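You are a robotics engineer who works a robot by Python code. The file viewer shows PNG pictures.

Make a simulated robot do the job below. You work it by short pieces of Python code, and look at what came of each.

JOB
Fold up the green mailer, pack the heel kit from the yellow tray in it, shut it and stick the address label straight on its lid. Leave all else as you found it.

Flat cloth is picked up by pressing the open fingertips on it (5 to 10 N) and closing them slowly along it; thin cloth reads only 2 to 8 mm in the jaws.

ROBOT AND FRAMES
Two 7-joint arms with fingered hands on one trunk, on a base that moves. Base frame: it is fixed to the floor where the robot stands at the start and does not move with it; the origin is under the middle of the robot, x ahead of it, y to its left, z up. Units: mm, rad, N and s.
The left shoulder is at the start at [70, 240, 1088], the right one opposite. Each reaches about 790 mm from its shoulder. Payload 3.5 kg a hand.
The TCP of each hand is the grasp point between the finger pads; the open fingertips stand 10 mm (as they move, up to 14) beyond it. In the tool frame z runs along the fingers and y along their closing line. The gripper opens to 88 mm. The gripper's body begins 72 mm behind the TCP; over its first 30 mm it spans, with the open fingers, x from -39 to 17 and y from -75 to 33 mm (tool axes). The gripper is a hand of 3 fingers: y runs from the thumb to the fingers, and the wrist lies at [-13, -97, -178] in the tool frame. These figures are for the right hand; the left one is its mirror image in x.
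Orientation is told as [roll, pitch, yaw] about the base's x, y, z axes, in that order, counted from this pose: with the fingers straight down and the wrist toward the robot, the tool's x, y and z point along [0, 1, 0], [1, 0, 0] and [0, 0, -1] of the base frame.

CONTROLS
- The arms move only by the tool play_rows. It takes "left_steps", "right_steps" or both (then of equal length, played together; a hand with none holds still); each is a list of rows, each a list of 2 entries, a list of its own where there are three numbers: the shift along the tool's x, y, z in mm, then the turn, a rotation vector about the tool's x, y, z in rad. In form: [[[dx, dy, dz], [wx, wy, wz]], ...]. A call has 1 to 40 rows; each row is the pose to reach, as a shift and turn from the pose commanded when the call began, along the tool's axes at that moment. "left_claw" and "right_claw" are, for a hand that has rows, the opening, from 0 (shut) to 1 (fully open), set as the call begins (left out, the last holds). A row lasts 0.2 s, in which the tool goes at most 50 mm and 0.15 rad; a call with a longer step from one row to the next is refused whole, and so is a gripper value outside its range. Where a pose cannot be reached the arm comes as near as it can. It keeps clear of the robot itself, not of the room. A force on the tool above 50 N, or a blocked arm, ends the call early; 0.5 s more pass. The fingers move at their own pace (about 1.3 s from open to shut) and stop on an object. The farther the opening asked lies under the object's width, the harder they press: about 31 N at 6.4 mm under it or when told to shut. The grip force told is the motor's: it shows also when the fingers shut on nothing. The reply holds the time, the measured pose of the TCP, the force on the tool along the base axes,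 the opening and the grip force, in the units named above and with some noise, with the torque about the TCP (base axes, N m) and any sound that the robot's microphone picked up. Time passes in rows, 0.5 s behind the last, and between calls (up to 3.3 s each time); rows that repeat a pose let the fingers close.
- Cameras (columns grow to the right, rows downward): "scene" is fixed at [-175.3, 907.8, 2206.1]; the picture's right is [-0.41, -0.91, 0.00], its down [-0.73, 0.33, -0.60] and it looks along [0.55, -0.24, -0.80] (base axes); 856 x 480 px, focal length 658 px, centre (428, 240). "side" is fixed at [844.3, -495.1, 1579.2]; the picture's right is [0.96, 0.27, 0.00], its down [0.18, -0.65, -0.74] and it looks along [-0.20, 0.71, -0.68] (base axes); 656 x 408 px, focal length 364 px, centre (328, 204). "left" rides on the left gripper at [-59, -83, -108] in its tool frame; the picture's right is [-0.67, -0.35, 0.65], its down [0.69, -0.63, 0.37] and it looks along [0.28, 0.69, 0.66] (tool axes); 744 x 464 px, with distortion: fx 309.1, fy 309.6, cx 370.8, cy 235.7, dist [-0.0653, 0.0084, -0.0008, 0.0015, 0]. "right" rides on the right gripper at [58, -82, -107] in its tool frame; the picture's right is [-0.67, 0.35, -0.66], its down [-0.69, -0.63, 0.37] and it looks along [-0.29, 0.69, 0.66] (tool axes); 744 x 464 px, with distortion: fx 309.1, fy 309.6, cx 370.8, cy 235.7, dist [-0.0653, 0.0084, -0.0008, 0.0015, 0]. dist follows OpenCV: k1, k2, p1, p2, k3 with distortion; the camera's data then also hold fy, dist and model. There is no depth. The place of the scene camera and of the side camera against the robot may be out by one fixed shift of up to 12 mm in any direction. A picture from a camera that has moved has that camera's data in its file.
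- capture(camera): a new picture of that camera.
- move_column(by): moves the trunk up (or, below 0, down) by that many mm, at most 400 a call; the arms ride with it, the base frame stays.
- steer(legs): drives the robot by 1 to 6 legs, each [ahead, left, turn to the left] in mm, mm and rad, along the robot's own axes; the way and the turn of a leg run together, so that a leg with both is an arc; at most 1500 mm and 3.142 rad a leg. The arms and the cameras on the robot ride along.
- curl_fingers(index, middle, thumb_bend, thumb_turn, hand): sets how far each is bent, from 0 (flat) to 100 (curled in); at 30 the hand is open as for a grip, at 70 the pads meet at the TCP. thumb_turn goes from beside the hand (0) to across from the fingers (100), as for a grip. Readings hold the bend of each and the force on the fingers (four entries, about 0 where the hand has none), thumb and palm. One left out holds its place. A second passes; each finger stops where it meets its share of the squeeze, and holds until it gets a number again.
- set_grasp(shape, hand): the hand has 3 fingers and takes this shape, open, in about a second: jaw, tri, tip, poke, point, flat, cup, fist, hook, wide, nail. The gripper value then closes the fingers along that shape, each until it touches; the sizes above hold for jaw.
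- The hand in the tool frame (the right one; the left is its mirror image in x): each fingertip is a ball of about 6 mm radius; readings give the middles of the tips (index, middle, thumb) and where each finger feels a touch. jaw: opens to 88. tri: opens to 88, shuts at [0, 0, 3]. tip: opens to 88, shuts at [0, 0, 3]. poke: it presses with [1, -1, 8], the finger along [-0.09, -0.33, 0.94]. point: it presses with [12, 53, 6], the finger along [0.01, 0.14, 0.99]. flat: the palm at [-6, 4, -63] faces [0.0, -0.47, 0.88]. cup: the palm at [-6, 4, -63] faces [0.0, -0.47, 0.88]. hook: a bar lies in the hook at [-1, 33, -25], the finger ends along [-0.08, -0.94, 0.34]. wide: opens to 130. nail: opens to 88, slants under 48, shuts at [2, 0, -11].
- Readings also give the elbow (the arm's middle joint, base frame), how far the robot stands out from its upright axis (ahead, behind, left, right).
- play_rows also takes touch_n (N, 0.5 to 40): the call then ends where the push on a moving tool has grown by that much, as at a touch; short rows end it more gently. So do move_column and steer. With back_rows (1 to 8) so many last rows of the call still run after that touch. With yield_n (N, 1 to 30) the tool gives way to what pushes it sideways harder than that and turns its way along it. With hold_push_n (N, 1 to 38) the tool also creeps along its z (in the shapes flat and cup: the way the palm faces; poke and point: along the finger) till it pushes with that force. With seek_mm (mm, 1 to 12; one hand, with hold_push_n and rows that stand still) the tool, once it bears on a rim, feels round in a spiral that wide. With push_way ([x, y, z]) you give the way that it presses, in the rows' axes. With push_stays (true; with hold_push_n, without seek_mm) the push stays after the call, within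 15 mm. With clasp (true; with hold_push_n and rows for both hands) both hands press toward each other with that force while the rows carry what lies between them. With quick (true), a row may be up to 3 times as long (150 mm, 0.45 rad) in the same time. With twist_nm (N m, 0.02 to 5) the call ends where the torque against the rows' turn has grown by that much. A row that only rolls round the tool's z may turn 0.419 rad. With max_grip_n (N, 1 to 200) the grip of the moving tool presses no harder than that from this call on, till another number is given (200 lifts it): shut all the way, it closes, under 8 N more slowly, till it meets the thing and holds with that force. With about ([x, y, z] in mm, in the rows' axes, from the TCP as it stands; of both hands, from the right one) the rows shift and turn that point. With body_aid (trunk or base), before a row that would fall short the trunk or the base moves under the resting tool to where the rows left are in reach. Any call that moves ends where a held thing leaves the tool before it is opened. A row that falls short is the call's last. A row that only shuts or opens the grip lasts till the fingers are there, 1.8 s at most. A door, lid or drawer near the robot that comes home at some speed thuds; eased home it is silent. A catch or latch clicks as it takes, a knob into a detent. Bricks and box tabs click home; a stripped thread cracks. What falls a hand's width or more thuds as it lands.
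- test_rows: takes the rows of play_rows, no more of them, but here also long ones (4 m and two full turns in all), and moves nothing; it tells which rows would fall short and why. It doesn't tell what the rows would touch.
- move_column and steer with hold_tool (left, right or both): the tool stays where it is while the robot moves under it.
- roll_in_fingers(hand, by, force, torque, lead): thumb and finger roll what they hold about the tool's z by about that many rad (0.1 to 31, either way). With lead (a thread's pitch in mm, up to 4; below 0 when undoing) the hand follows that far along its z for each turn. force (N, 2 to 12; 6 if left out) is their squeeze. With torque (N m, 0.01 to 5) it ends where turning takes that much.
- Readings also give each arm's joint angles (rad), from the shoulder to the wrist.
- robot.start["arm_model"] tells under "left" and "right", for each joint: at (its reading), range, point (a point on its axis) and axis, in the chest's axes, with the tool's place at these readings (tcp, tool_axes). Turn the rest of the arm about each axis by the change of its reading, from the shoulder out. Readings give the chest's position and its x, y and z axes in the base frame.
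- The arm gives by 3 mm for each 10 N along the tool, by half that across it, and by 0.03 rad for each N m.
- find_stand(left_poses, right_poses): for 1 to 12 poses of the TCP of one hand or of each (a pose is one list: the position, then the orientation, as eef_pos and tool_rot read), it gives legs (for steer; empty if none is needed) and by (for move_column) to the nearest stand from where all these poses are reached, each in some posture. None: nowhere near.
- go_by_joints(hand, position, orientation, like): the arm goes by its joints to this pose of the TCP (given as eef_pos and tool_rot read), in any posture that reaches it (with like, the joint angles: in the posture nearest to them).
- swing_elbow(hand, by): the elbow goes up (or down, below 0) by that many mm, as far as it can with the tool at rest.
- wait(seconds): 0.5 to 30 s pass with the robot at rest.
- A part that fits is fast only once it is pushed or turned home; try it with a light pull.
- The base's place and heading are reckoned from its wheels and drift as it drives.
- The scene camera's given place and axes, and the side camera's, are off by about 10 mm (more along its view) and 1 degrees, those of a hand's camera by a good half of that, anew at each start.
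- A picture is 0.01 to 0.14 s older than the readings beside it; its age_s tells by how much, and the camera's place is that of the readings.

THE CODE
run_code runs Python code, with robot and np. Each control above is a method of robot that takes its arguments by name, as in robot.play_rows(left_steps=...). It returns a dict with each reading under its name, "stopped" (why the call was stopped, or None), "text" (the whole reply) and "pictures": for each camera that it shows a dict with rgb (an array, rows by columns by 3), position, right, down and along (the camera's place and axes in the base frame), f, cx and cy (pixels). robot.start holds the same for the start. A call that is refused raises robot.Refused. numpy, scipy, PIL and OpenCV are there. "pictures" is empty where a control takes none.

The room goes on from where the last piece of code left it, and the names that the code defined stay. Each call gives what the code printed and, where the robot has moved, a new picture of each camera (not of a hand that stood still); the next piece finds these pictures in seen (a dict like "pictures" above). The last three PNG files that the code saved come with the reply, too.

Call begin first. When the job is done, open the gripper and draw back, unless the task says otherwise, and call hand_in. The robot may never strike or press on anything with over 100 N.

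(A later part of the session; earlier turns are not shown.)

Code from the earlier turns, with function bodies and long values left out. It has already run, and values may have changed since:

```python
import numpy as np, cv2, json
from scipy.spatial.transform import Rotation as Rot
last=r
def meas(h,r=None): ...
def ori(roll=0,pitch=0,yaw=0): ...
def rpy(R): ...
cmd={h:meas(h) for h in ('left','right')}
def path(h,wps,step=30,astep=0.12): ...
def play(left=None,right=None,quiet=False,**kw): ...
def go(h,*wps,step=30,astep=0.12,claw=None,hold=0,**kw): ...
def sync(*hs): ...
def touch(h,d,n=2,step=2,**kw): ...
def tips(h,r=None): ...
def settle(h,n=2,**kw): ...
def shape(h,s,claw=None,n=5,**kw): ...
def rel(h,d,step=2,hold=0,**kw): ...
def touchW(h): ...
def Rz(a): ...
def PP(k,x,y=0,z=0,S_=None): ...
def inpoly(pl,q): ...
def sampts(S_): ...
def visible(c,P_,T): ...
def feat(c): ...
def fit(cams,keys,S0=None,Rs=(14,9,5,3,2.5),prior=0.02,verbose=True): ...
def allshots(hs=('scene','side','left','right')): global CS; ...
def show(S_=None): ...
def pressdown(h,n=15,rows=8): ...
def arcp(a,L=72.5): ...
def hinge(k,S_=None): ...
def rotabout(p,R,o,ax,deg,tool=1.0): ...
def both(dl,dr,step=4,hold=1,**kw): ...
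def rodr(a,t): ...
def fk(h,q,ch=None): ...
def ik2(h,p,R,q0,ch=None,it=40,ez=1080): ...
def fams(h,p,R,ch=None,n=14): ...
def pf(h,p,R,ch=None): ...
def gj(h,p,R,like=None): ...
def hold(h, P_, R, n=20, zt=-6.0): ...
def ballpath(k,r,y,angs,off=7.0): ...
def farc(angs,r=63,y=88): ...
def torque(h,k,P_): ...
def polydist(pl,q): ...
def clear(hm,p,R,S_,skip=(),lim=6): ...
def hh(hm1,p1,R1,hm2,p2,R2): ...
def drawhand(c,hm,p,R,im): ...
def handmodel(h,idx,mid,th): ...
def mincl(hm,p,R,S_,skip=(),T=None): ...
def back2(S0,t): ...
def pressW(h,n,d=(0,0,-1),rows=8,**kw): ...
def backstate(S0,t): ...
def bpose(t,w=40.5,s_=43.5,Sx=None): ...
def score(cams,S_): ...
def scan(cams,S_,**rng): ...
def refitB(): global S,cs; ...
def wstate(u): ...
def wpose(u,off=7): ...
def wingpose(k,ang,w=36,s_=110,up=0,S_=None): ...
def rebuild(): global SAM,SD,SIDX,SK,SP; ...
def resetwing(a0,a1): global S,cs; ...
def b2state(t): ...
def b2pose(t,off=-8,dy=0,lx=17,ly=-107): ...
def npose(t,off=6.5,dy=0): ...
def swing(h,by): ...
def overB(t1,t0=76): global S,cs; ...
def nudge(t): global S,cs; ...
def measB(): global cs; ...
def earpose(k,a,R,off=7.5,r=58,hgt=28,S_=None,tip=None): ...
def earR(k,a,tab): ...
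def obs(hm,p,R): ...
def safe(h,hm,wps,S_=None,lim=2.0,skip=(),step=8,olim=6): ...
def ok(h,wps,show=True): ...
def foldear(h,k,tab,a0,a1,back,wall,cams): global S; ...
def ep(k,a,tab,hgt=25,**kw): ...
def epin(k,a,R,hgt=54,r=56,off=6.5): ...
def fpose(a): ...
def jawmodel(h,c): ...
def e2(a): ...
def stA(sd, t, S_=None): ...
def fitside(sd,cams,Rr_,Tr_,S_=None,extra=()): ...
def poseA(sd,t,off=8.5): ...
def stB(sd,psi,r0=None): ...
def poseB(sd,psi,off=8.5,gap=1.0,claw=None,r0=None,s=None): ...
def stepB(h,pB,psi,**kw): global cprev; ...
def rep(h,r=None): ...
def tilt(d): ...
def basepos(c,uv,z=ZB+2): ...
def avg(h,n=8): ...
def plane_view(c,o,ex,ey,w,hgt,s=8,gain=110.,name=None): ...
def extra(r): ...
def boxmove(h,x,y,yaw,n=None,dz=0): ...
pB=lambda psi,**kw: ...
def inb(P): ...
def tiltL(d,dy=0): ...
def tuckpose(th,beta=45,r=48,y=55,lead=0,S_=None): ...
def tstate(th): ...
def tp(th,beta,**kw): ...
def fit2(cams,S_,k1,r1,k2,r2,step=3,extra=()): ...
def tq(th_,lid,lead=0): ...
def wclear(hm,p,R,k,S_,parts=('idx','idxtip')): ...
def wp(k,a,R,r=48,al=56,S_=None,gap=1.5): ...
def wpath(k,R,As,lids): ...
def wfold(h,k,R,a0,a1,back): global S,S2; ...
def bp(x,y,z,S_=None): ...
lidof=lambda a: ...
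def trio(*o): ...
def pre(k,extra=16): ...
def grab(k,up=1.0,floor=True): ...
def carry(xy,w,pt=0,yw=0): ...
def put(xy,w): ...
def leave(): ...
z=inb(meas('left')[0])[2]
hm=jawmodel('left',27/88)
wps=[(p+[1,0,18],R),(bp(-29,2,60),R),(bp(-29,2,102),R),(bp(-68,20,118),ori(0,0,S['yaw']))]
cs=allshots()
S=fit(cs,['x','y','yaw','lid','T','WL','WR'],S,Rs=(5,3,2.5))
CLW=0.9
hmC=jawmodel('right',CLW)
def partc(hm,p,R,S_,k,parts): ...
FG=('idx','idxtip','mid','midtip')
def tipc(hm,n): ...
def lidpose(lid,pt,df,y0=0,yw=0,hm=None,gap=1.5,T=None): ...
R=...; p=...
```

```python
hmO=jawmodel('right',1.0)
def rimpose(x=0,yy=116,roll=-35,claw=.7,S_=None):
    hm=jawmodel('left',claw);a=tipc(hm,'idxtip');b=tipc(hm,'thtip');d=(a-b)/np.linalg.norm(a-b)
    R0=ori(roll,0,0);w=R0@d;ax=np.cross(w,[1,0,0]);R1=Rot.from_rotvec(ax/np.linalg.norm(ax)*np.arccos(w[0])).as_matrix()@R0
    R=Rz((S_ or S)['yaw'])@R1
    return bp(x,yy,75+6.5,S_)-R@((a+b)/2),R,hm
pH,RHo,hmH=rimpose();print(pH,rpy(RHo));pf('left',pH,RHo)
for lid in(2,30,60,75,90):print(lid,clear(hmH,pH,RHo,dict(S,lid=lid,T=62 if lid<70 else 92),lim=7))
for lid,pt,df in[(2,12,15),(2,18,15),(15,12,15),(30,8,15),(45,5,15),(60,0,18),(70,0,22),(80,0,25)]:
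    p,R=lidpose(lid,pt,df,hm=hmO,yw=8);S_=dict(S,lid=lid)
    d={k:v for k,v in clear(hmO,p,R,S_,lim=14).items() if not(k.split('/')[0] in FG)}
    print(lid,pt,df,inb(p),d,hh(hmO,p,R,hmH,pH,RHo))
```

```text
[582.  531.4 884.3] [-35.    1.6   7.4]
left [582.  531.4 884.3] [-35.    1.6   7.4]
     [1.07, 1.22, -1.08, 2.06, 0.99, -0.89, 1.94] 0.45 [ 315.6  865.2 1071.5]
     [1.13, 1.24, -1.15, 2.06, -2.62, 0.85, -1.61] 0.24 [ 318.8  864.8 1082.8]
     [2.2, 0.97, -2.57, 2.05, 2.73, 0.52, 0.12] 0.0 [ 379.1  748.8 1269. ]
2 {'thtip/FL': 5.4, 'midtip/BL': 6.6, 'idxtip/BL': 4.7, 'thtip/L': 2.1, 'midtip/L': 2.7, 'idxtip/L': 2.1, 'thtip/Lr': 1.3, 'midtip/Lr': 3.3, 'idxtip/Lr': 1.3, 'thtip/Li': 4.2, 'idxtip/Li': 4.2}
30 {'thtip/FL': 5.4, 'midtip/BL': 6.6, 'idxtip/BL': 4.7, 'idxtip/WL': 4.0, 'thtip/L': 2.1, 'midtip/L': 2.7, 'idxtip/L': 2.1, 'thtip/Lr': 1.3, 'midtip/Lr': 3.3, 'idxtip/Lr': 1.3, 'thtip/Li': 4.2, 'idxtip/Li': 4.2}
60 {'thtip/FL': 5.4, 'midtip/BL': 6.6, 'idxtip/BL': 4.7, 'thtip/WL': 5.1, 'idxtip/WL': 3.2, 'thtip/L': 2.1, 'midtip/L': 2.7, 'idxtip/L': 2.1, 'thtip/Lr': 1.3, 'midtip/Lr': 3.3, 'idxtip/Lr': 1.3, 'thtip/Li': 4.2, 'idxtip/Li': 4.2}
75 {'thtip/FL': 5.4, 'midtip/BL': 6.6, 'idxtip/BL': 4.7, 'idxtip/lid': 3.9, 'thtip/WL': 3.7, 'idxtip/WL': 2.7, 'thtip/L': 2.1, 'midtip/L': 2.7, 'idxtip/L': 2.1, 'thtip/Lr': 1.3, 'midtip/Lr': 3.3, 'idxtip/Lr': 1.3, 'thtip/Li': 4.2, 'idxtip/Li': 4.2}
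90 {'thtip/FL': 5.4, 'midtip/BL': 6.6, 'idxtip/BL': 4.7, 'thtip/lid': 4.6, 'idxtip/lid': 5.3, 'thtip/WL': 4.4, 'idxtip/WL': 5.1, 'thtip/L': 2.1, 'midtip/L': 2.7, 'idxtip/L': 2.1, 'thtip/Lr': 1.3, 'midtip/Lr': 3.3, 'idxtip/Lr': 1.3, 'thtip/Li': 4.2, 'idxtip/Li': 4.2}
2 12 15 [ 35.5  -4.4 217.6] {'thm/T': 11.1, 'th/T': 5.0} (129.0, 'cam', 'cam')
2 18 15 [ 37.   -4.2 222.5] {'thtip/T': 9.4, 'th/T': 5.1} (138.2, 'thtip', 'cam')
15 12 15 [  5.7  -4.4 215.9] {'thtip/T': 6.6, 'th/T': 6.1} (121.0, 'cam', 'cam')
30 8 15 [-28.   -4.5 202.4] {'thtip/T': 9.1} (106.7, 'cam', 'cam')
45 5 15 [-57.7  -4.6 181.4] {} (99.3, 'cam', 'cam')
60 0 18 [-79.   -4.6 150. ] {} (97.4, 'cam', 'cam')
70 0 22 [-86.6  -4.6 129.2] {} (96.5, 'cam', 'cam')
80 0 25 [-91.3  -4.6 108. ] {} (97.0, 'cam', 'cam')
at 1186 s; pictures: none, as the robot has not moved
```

```python
hmW=handmodel('right','wide','wide','wide')
for lid,pt,df in[(2,10,16),(2,16,16),(15,10,16),(30,6,18),(45,3,20),(60,0,22),(70,0,24),(80,0,26)]:
    p,R=lidpose(lid,pt,df,hm=hmW,yw=8);S_=dict(S,lid=lid)
    d={k:v for k,v in clear(hmW,p,R,S_,lim=20).items() if not(k.split('/')[0] in FG)}
    q=fams('right',p,R,n=5)
    print(lid,pt,df,inb(p),d,[(np.round(x[0],1).tolist(),round(x[1],2)) for x in q[:1]])
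sync('left');hm=jawmodel('left',.7)
wps=[(np.array([500,540,940.]),ori(0,0,5)),(np.array([560,590,935.]),RHo),(pH+[0,12,25],RHo),(pH+[0,0,10],RHo)]
safe('left',hm,wps,lim=4);go('left',*wps,step=20,claw=.7,hold=3);print(last['left_joint angles'],[inb(t) for t in tips('left')])
cs=allshots();S=fit(cs,['x','y','yaw','lid','T','WL','WR'],S,Rs=(5,3,2.5));show(S);print([inb(t) for t in tips('left')])
```

```text
2 10 16 [ 11.6  -7.8 204.7] {'thm/T': 15.3} [([1.9, 0.6, -1.4, 1.5, 1.8, -1.6, 1.6], np.float64(0.99))]
2 16 16 [ 12.   -7.7 212.2] {'thm/T': 15.5} [([1.9, 0.6, -1.3, 1.4, 2.0, -1.7, 1.5], np.float64(0.88))]
15 10 16 [-18.   -7.8 203. ] {'thm/T': 19.5} [([1.9, 0.7, -1.4, 1.7, 1.9, -1.6, 1.7], np.float64(0.85))]
30 6 18 [-49.5  -7.8 186.2] {} [([2.2, 0.7, -1.7, 1.9, -2.1, 1.3, -2.0], np.float64(0.64))]
45 3 20 [-76.5  -7.7 163. ] {} [([2.2, 0.7, -1.8, 2.0, -2.3, 1.3, -1.8], np.float64(0.49))]
60 0 22 [-97.   -7.7 133.8] {} [([2.2, 0.7, -1.8, 2.1, -2.4, 1.3, -1.6], np.float64(0.38))]
70 0 24 [-106.1   -7.7  114.3] {} [([2.1, 0.6, -1.9, 2.2, -2.5, 1.3, -1.5], np.float64(0.36))]
80 0 26 [-111.7   -7.7   93.6] {} [([1.6, 0.7, -1.4, 2.2, 1.4, -1.8, 2.3], np.float64(0.35))]
min clearance 5.4 (188.4, 'tray', 'mid')
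t=1189.9 stopped=None robotB [ 57.5 393.2  -0.1] out [582.0, 263.0, 541.0, 597.0] trunk [-196.0, 259.0]
  left p [581.6 532.1 895.3] rpy [-35.    1.4   7. ] F [-0.6 -0.8  0.8] open 63.0 gf 0.1 ff [0.1, 0.0, 0.0, 0.1, 0.0, 0.0] elb [ 300.8  861.7 1011.9]
  >> left joints allow a turn about the tool's z of: [0.524, -1.047]
[0.838, 1.089, -0.71, 2.093, 1.117, -1.131, 1.794] [array([ 36.3, 115.1,  92. ]), array([ 35.1, 126.3,  84.7]), array([-37.9, 116.1,  91.9])]
fit {'x': 589.7, 'y': 413.0, 'yaw': 4.1, 'lid': 2.2, 'T': 62.7, 'WL': 91.8, 'WR': 93.4} med 0.37 n 1684 {'lid': 192, 'T': 148, 'WL': 122, 'WR': 136}
[array([ 37. , 114.7,  92. ]), array([ 35.8, 125.8,  84.7]), array([-37.2, 115.6,  91.9])]
at 1190 s; pictures: scene, left, side, a.png, b.png, c.png
```

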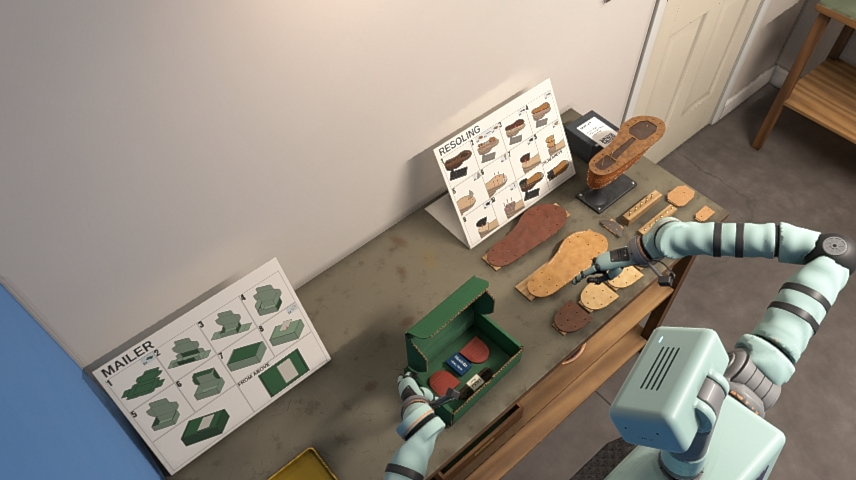

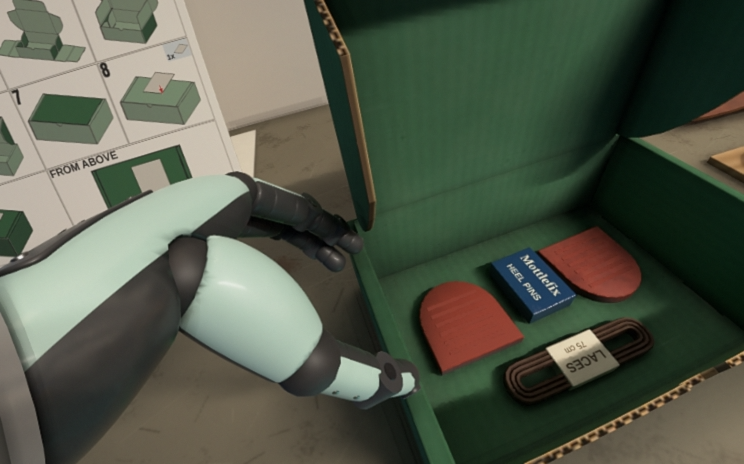

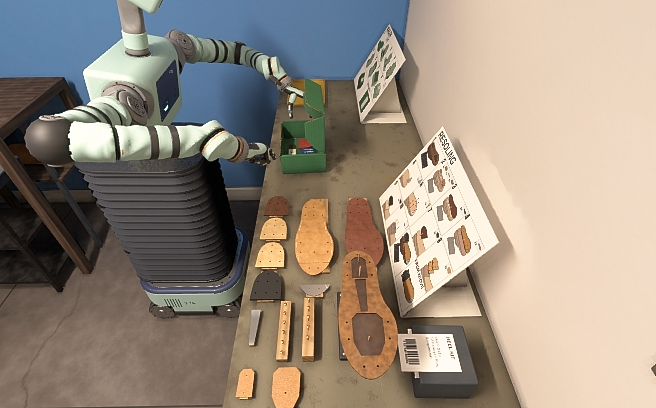

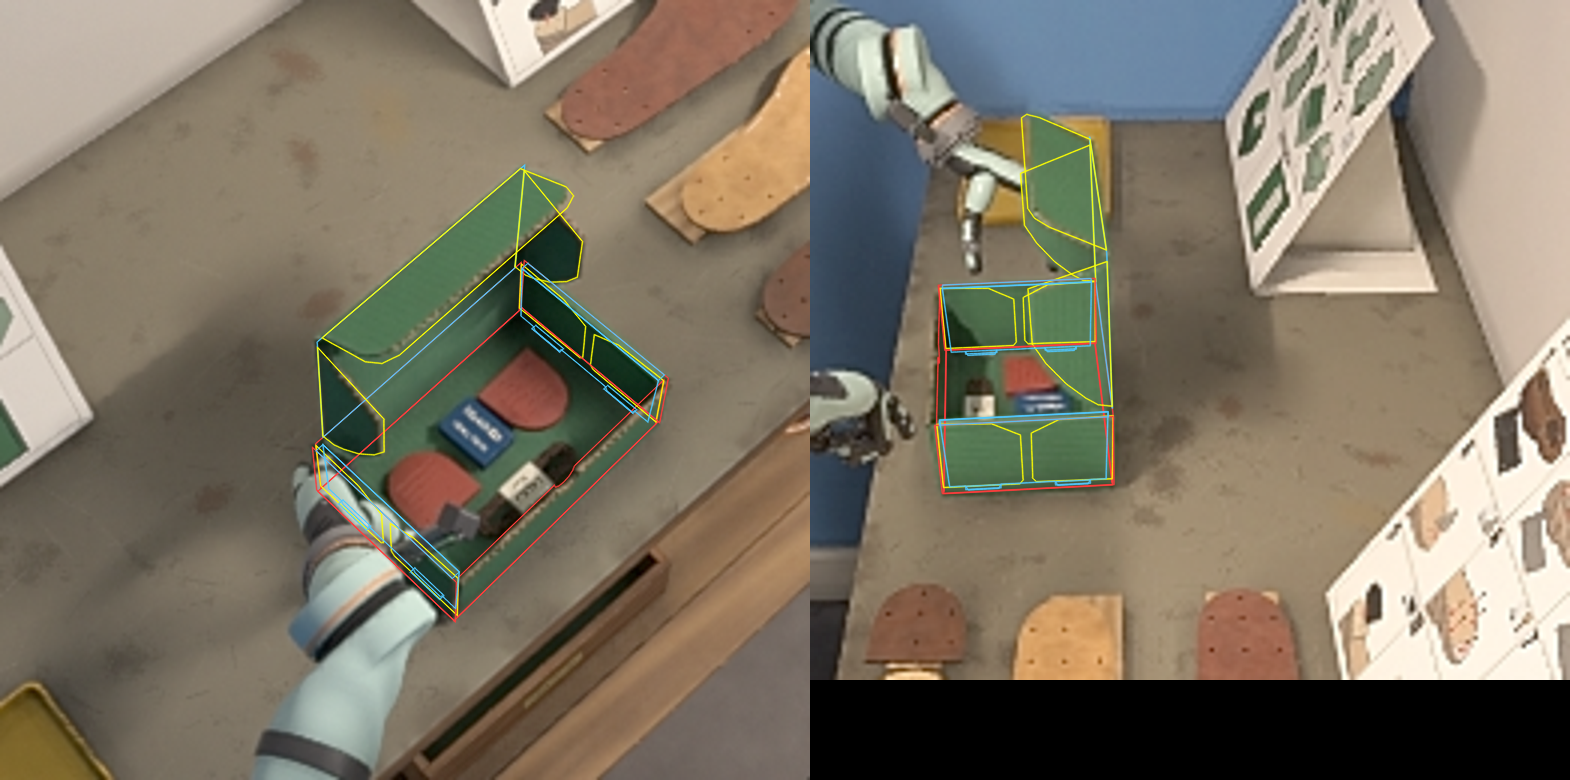

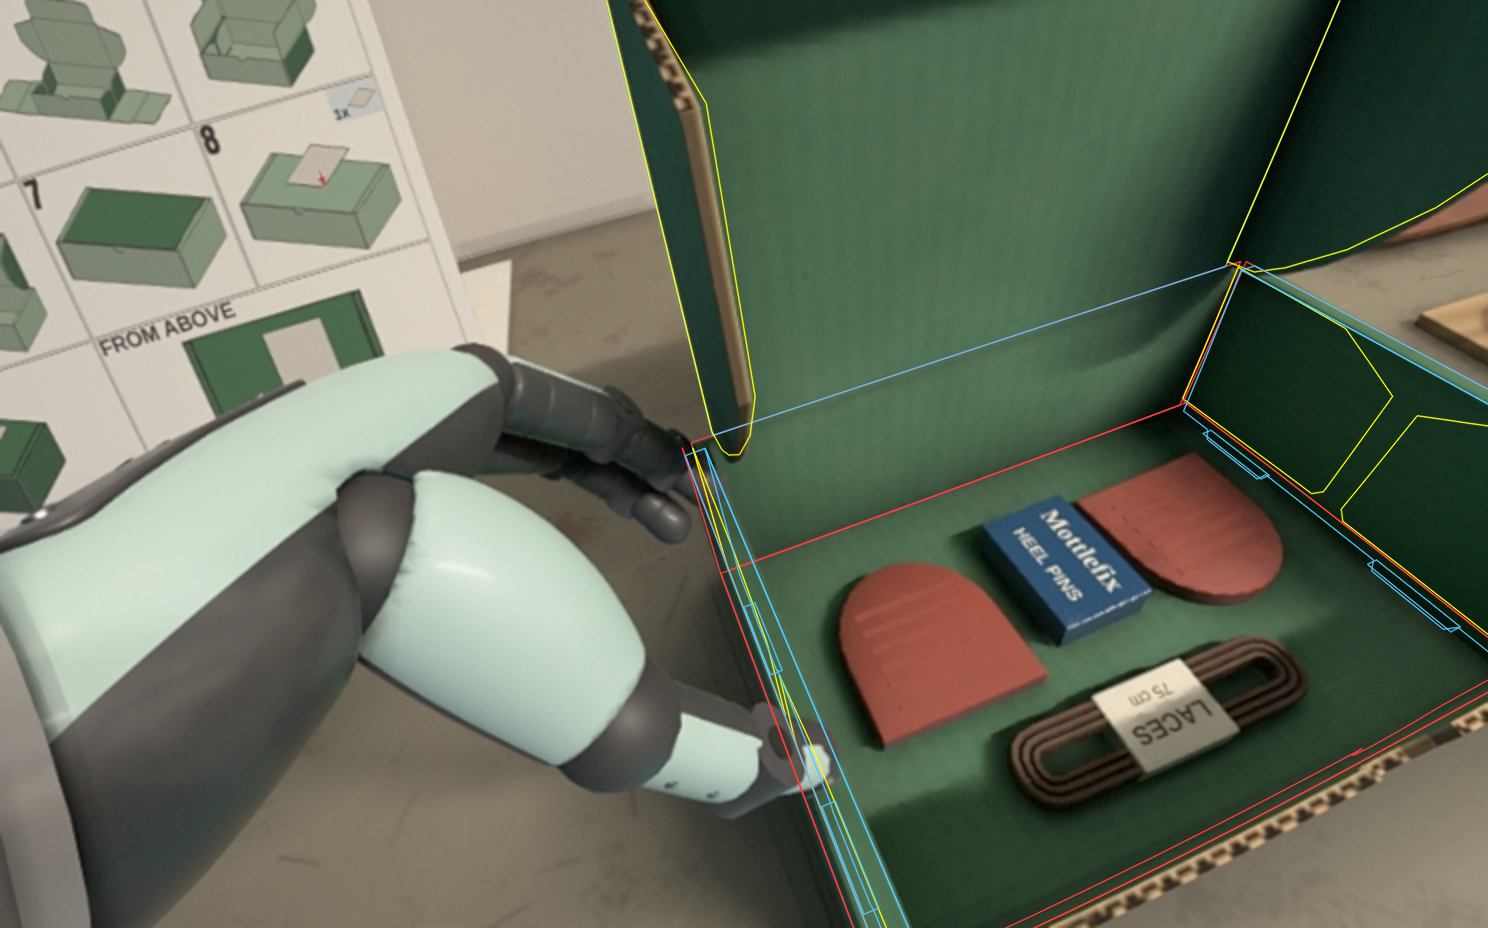

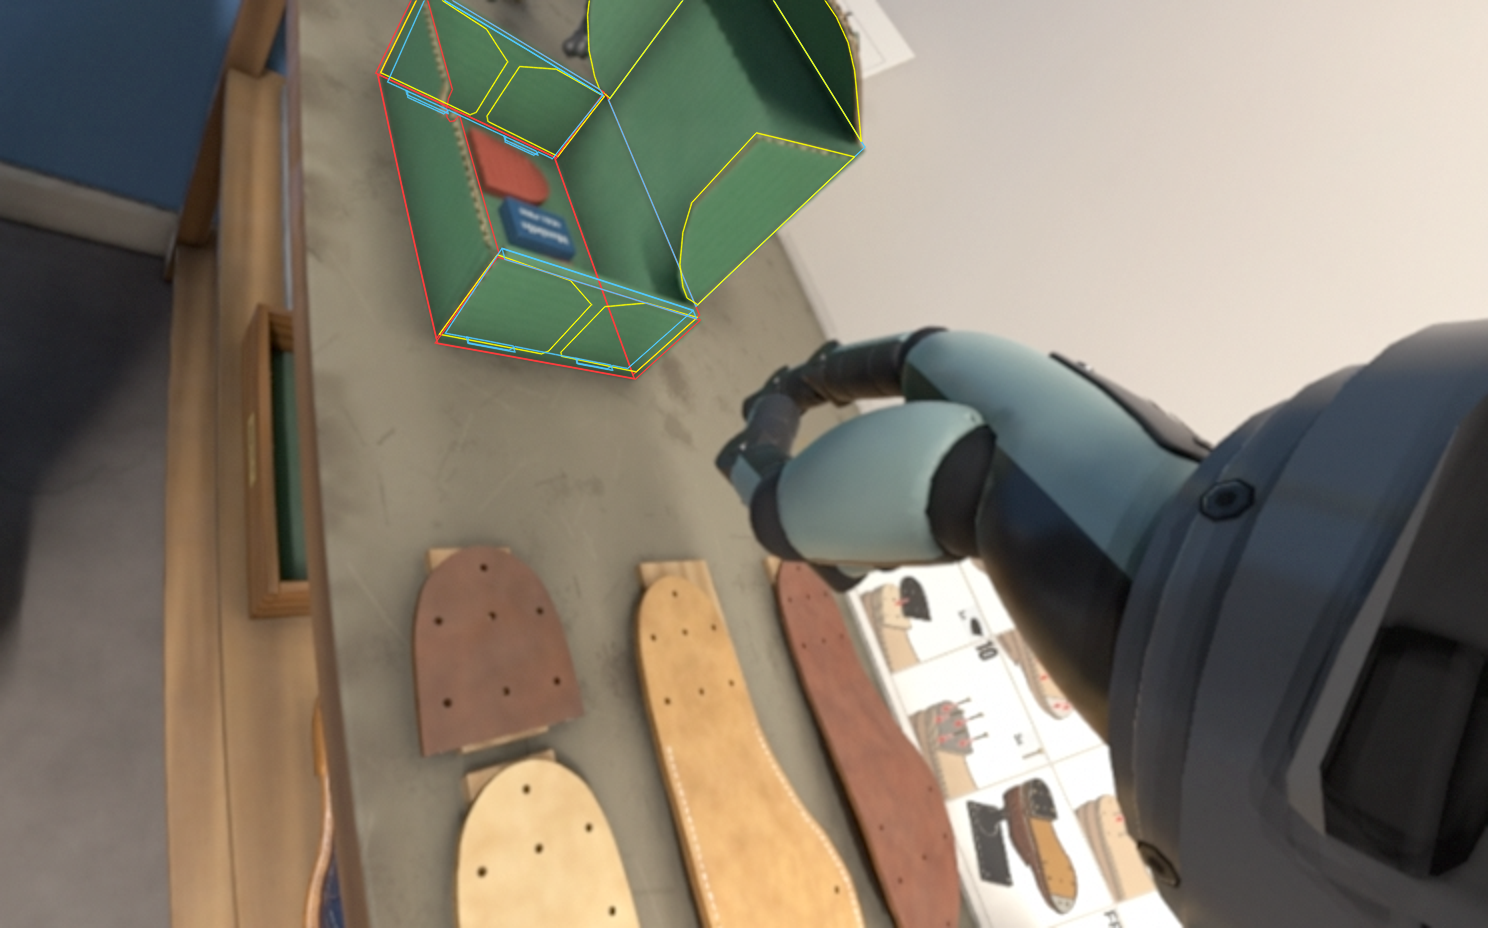

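```python
sync('left');rel('left',Rz(S['yaw'])@np.array([0,1.0,0]),hold=1,quiet=True)
touch('left',[0,0,-16],3,step=1,quiet=True);rep('left');print([inb(t) for t in tips('left')])
pressW('left',14,rows=8);print([inb(t) for t in tips('left')],[None if t is None else inb(t) for t in touchW('left')])
cs=allshots();S=fit(cs,['x','y','yaw','lid','T','WL','WR'],S,Rs=(5,3,2.5));show(S)
```

```text
F [-1.2 -0.4  0.9] open 63.0 gf 0.1 ff [0.2, 0.0, 0.1, 0.1, 1.1, 0.0] tips [ 36.2  35.8 -37.8] stopped in row 15 (left hand): the force on the tool changed by as much as was asked; the commanded pose now lies on the row's line, as far along as the tool got {}
[array([ 37.3, 115.2,  81.2]), array([ 36.2, 126.3,  73.9]), array([-36.8, 116.1,  81.1])]
t=1196.2 stopped=None robotB [ 57.5 393.2  -0.1] out [583.0, 263.0, 541.0, 597.0] trunk [-193.0, 261.0]
  left p [582.1 535.2 881.1] rpy [-35.    1.9   7.4] F [-0.5  3.8 14.6] open 62.4 gf 0.1 ff [2.0, 0.0, 0.0, 0.0, 11.7, 0.0] elb [ 297.8  857.9 1007.4]
  >> left joints allow a turn about the tool's z of: [0.524, -1.047]
[array([ 39. , 118. ,  76.4]), array([ 36.4, 129.2,  70.2]), array([-37.3, 119.7,  79.1])] [array([ 40.8, 114.5,  73. ]), None, array([-40.9, 114.8,  72.9])]
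fit {'x': 590.1, 'y': 412.7, 'yaw': 4.0, 'lid': 2.3, 'T': 63.0, 'WL': 92.0, 'WR': 93.0} med 0.32 n 1720 {'lid': 189, 'T': 146, 'WL': 116, 'WR': 130}
at 1196 s; pictures: scene, left, side, a.png, b.png, c.png
```

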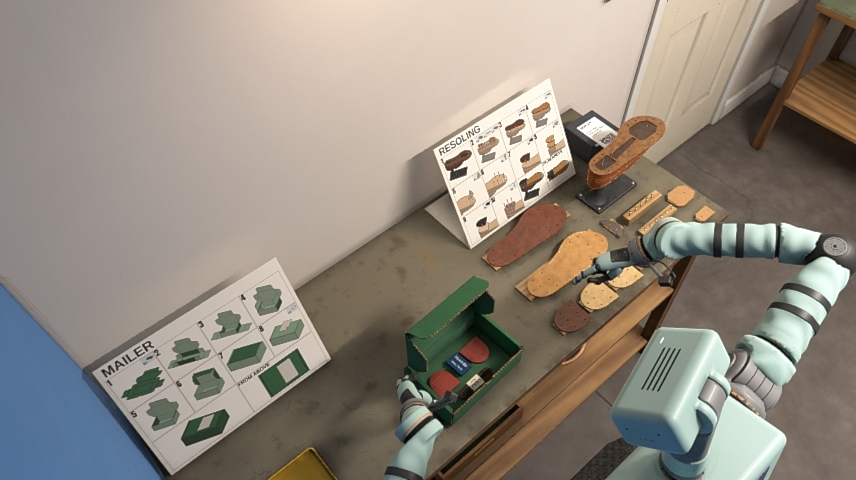

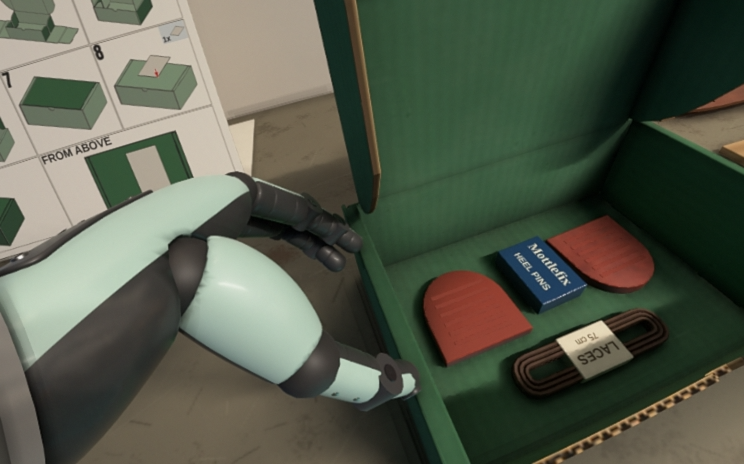

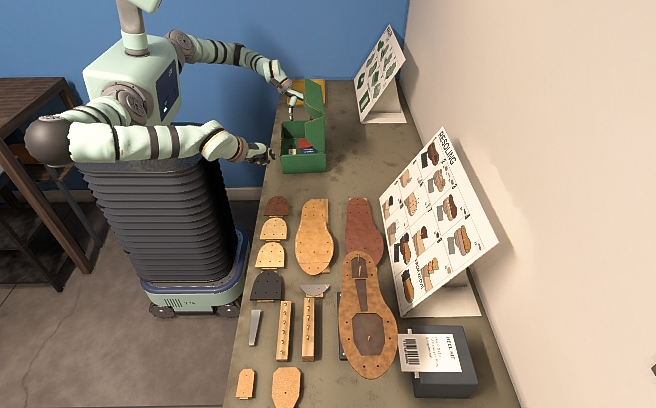

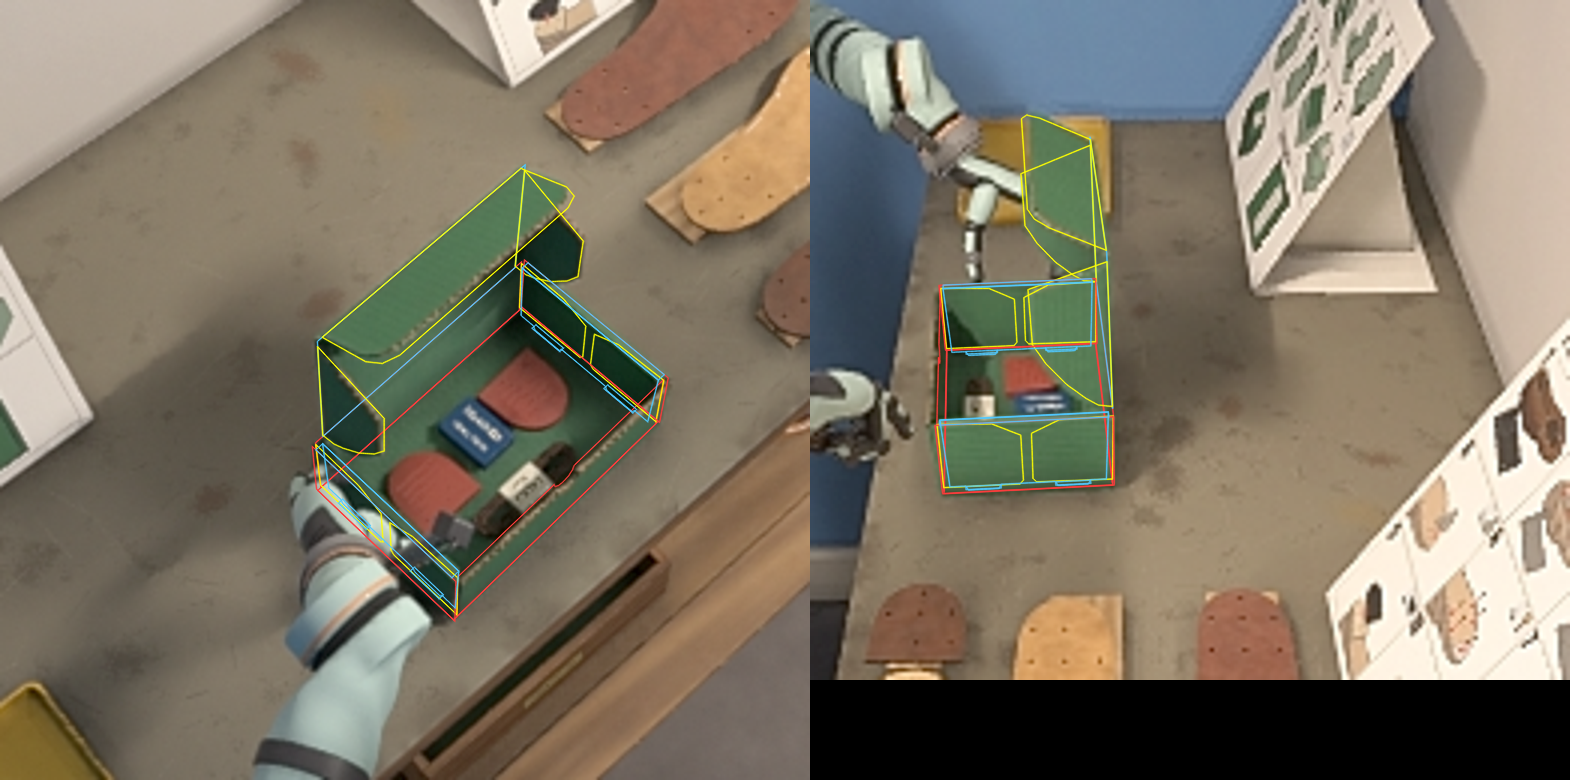

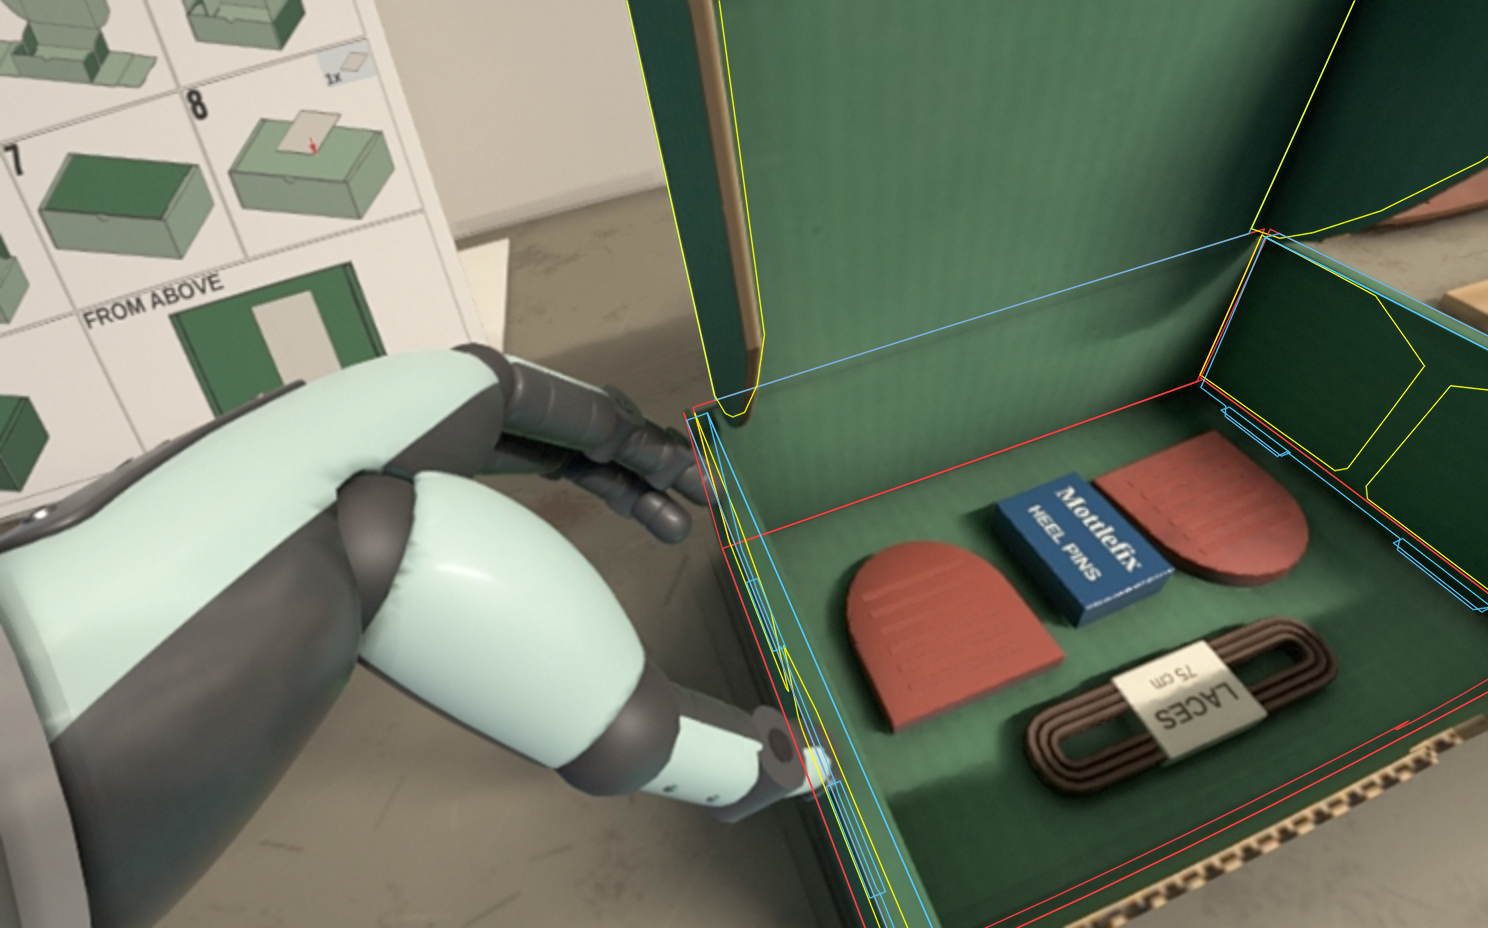

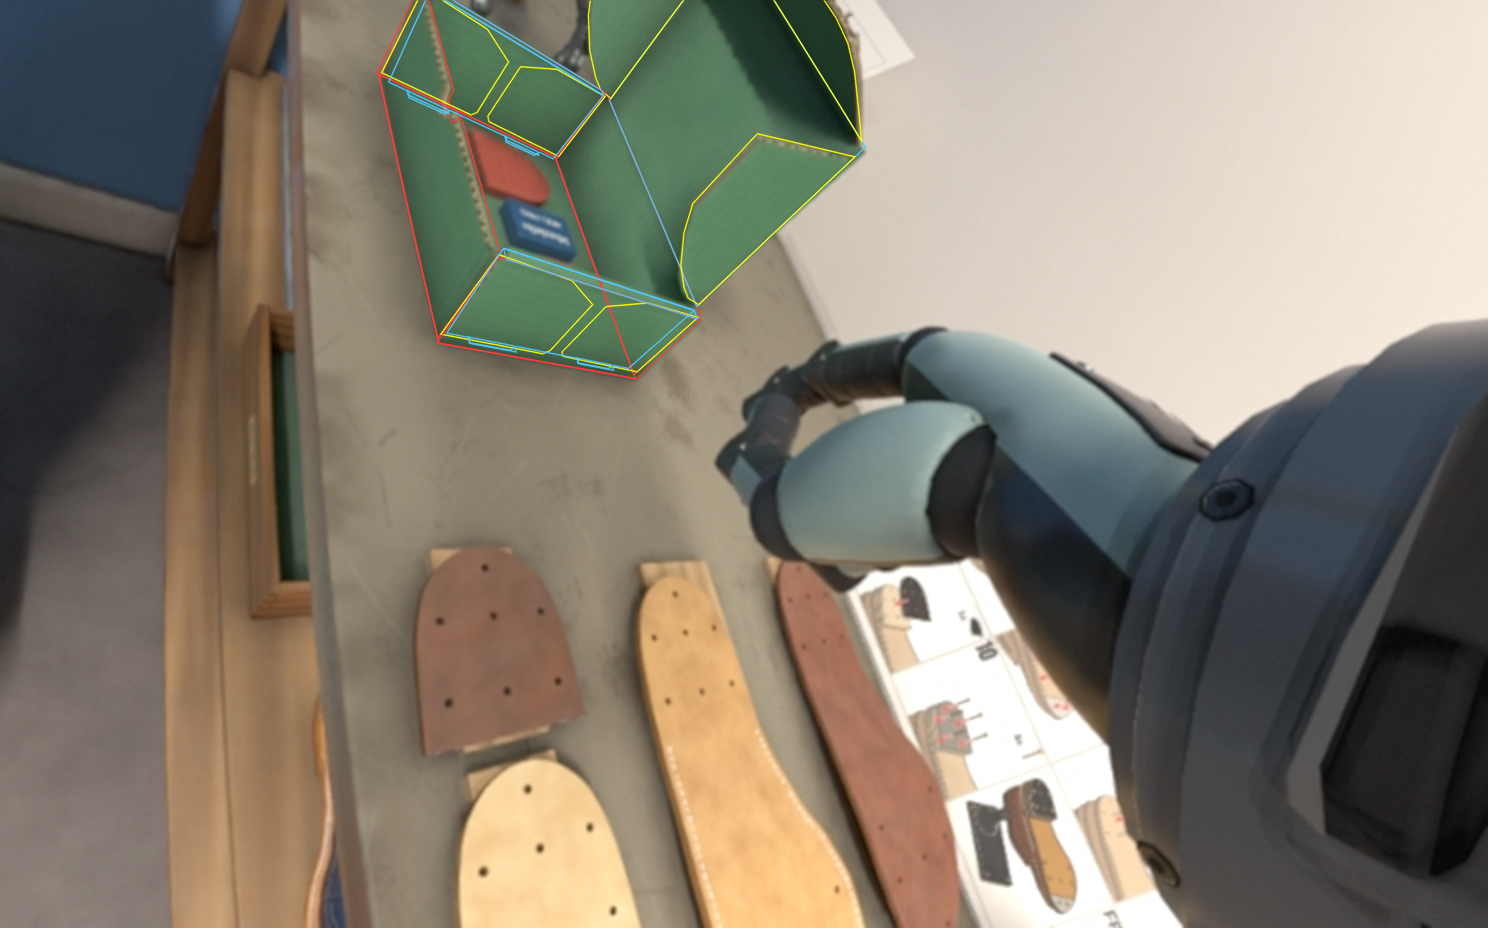

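```python
shape('right','wide');print(last['right_fingertips'])
sync('right')
ptof=lambda l:np.interp(l,[2,15,30,45,60,80],[10,9,6,3,0,0]);dfof=lambda l:np.interp(l,[2,30,60,80],[17,19,22,26])
LP=lambda l:lidpose(l,ptof(l),dfof(l),hm=hmW,yw=8,y0=5)
p0,R0=LP(2)
wps=[(np.array([540,200,1080.]),ori(0,0,30)),(p0+[8,0,75],R0),(p0+[9,0,0],R0)]
safe('right',hmW,wps,lim=5);go('right',*wps[:2],step=25,hold=2);print(last['right_joint angles'])
sync('right');go('right',wps[2],step=12,hold=2,quiet=True);print(clear(hmW,*meas('right'),S,lim=14))
sync('right');ps=[LP(l) for l in np.linspace(2,28,11)]
play(right=path('right',ps,step=7)+[ps[-1]]*3);rep('left')
cs=allshots();S2=scan(cs,S,lid=(15,40));S2=fit(cs,['lid','T','WL','WR','x','y','yaw'],S2,Rs=(4,3,2.5));show(S2)
```

```text
[[4.9, 70.3, -11.7], [-9.2, 65.4, -7.6], [3.7, -66.2, -8.4]]
min clearance 6.4 (142.9, 'soles', 'thtip')
t=1202.1 stopped=None robotB [ 57.5 393.2  -0.1] out [638.0, 263.0, 539.0, 329.0] trunk [-193.0, 261.0]
  right p [ 607.   410.7 1081.2] rpy [-0.1 10.3 12.2] F [0.3 0.3 0.2] open 129.6 gf 0.1 ff [0.0, 0.1, 0.0, 0.0, 0.0, 0.0] elb [ 433.1  123.2 1208.3]
  >> right joints allow a turn about the tool's z of: [1.222, -1.745]
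[1.936, 0.625, -1.161, 1.431, 1.984, -1.861, 1.609]
{'idx/lid': 13.7, 'idxtip/lid': 13.6, 'idx/T': 13.9, 'th/T': 9.9, 'thm/T': 3.4}
t=1207.1 stopped=None robotB [ 57.6 393.2  -0.1] out [584.0, 263.0, 539.0, 350.0] trunk [-193.0, 261.0]
  right p [545.6 406.8 992. ] rpy [-0.2  6.2 12.1] F [1.1 0.7 1.8] open 129.6 gf 0.1 ff [1.9, 0.1, 0.0, 0.0, 0.0, 0.1] elb [ 436.1   95.5 1171.9]
  >> right joints allow a turn about the tool's z of: [1.396, -2.269]
  F [-1.2 -0.4  0.1] open 64.4 gf 0.0 ff [0.1, 0.0, 0.1, 0.0, 0.0, 0.1] tips [ 37.2  37.6 -36.9] None {}
scan {'lid': 25.5}
fit {'lid': 25.0, 'T': 60.1, 'WL': 88.0, 'WR': 91.4, 'x': 589.8, 'y': 410.1, 'yaw': 3.6} med 0.71 n 1000 {'lid': 103, 'T': 117, 'WL': 29, 'WR': 79}
at 1207 s; pictures: scene, right, left, side, a.png, b.png, c.png
```

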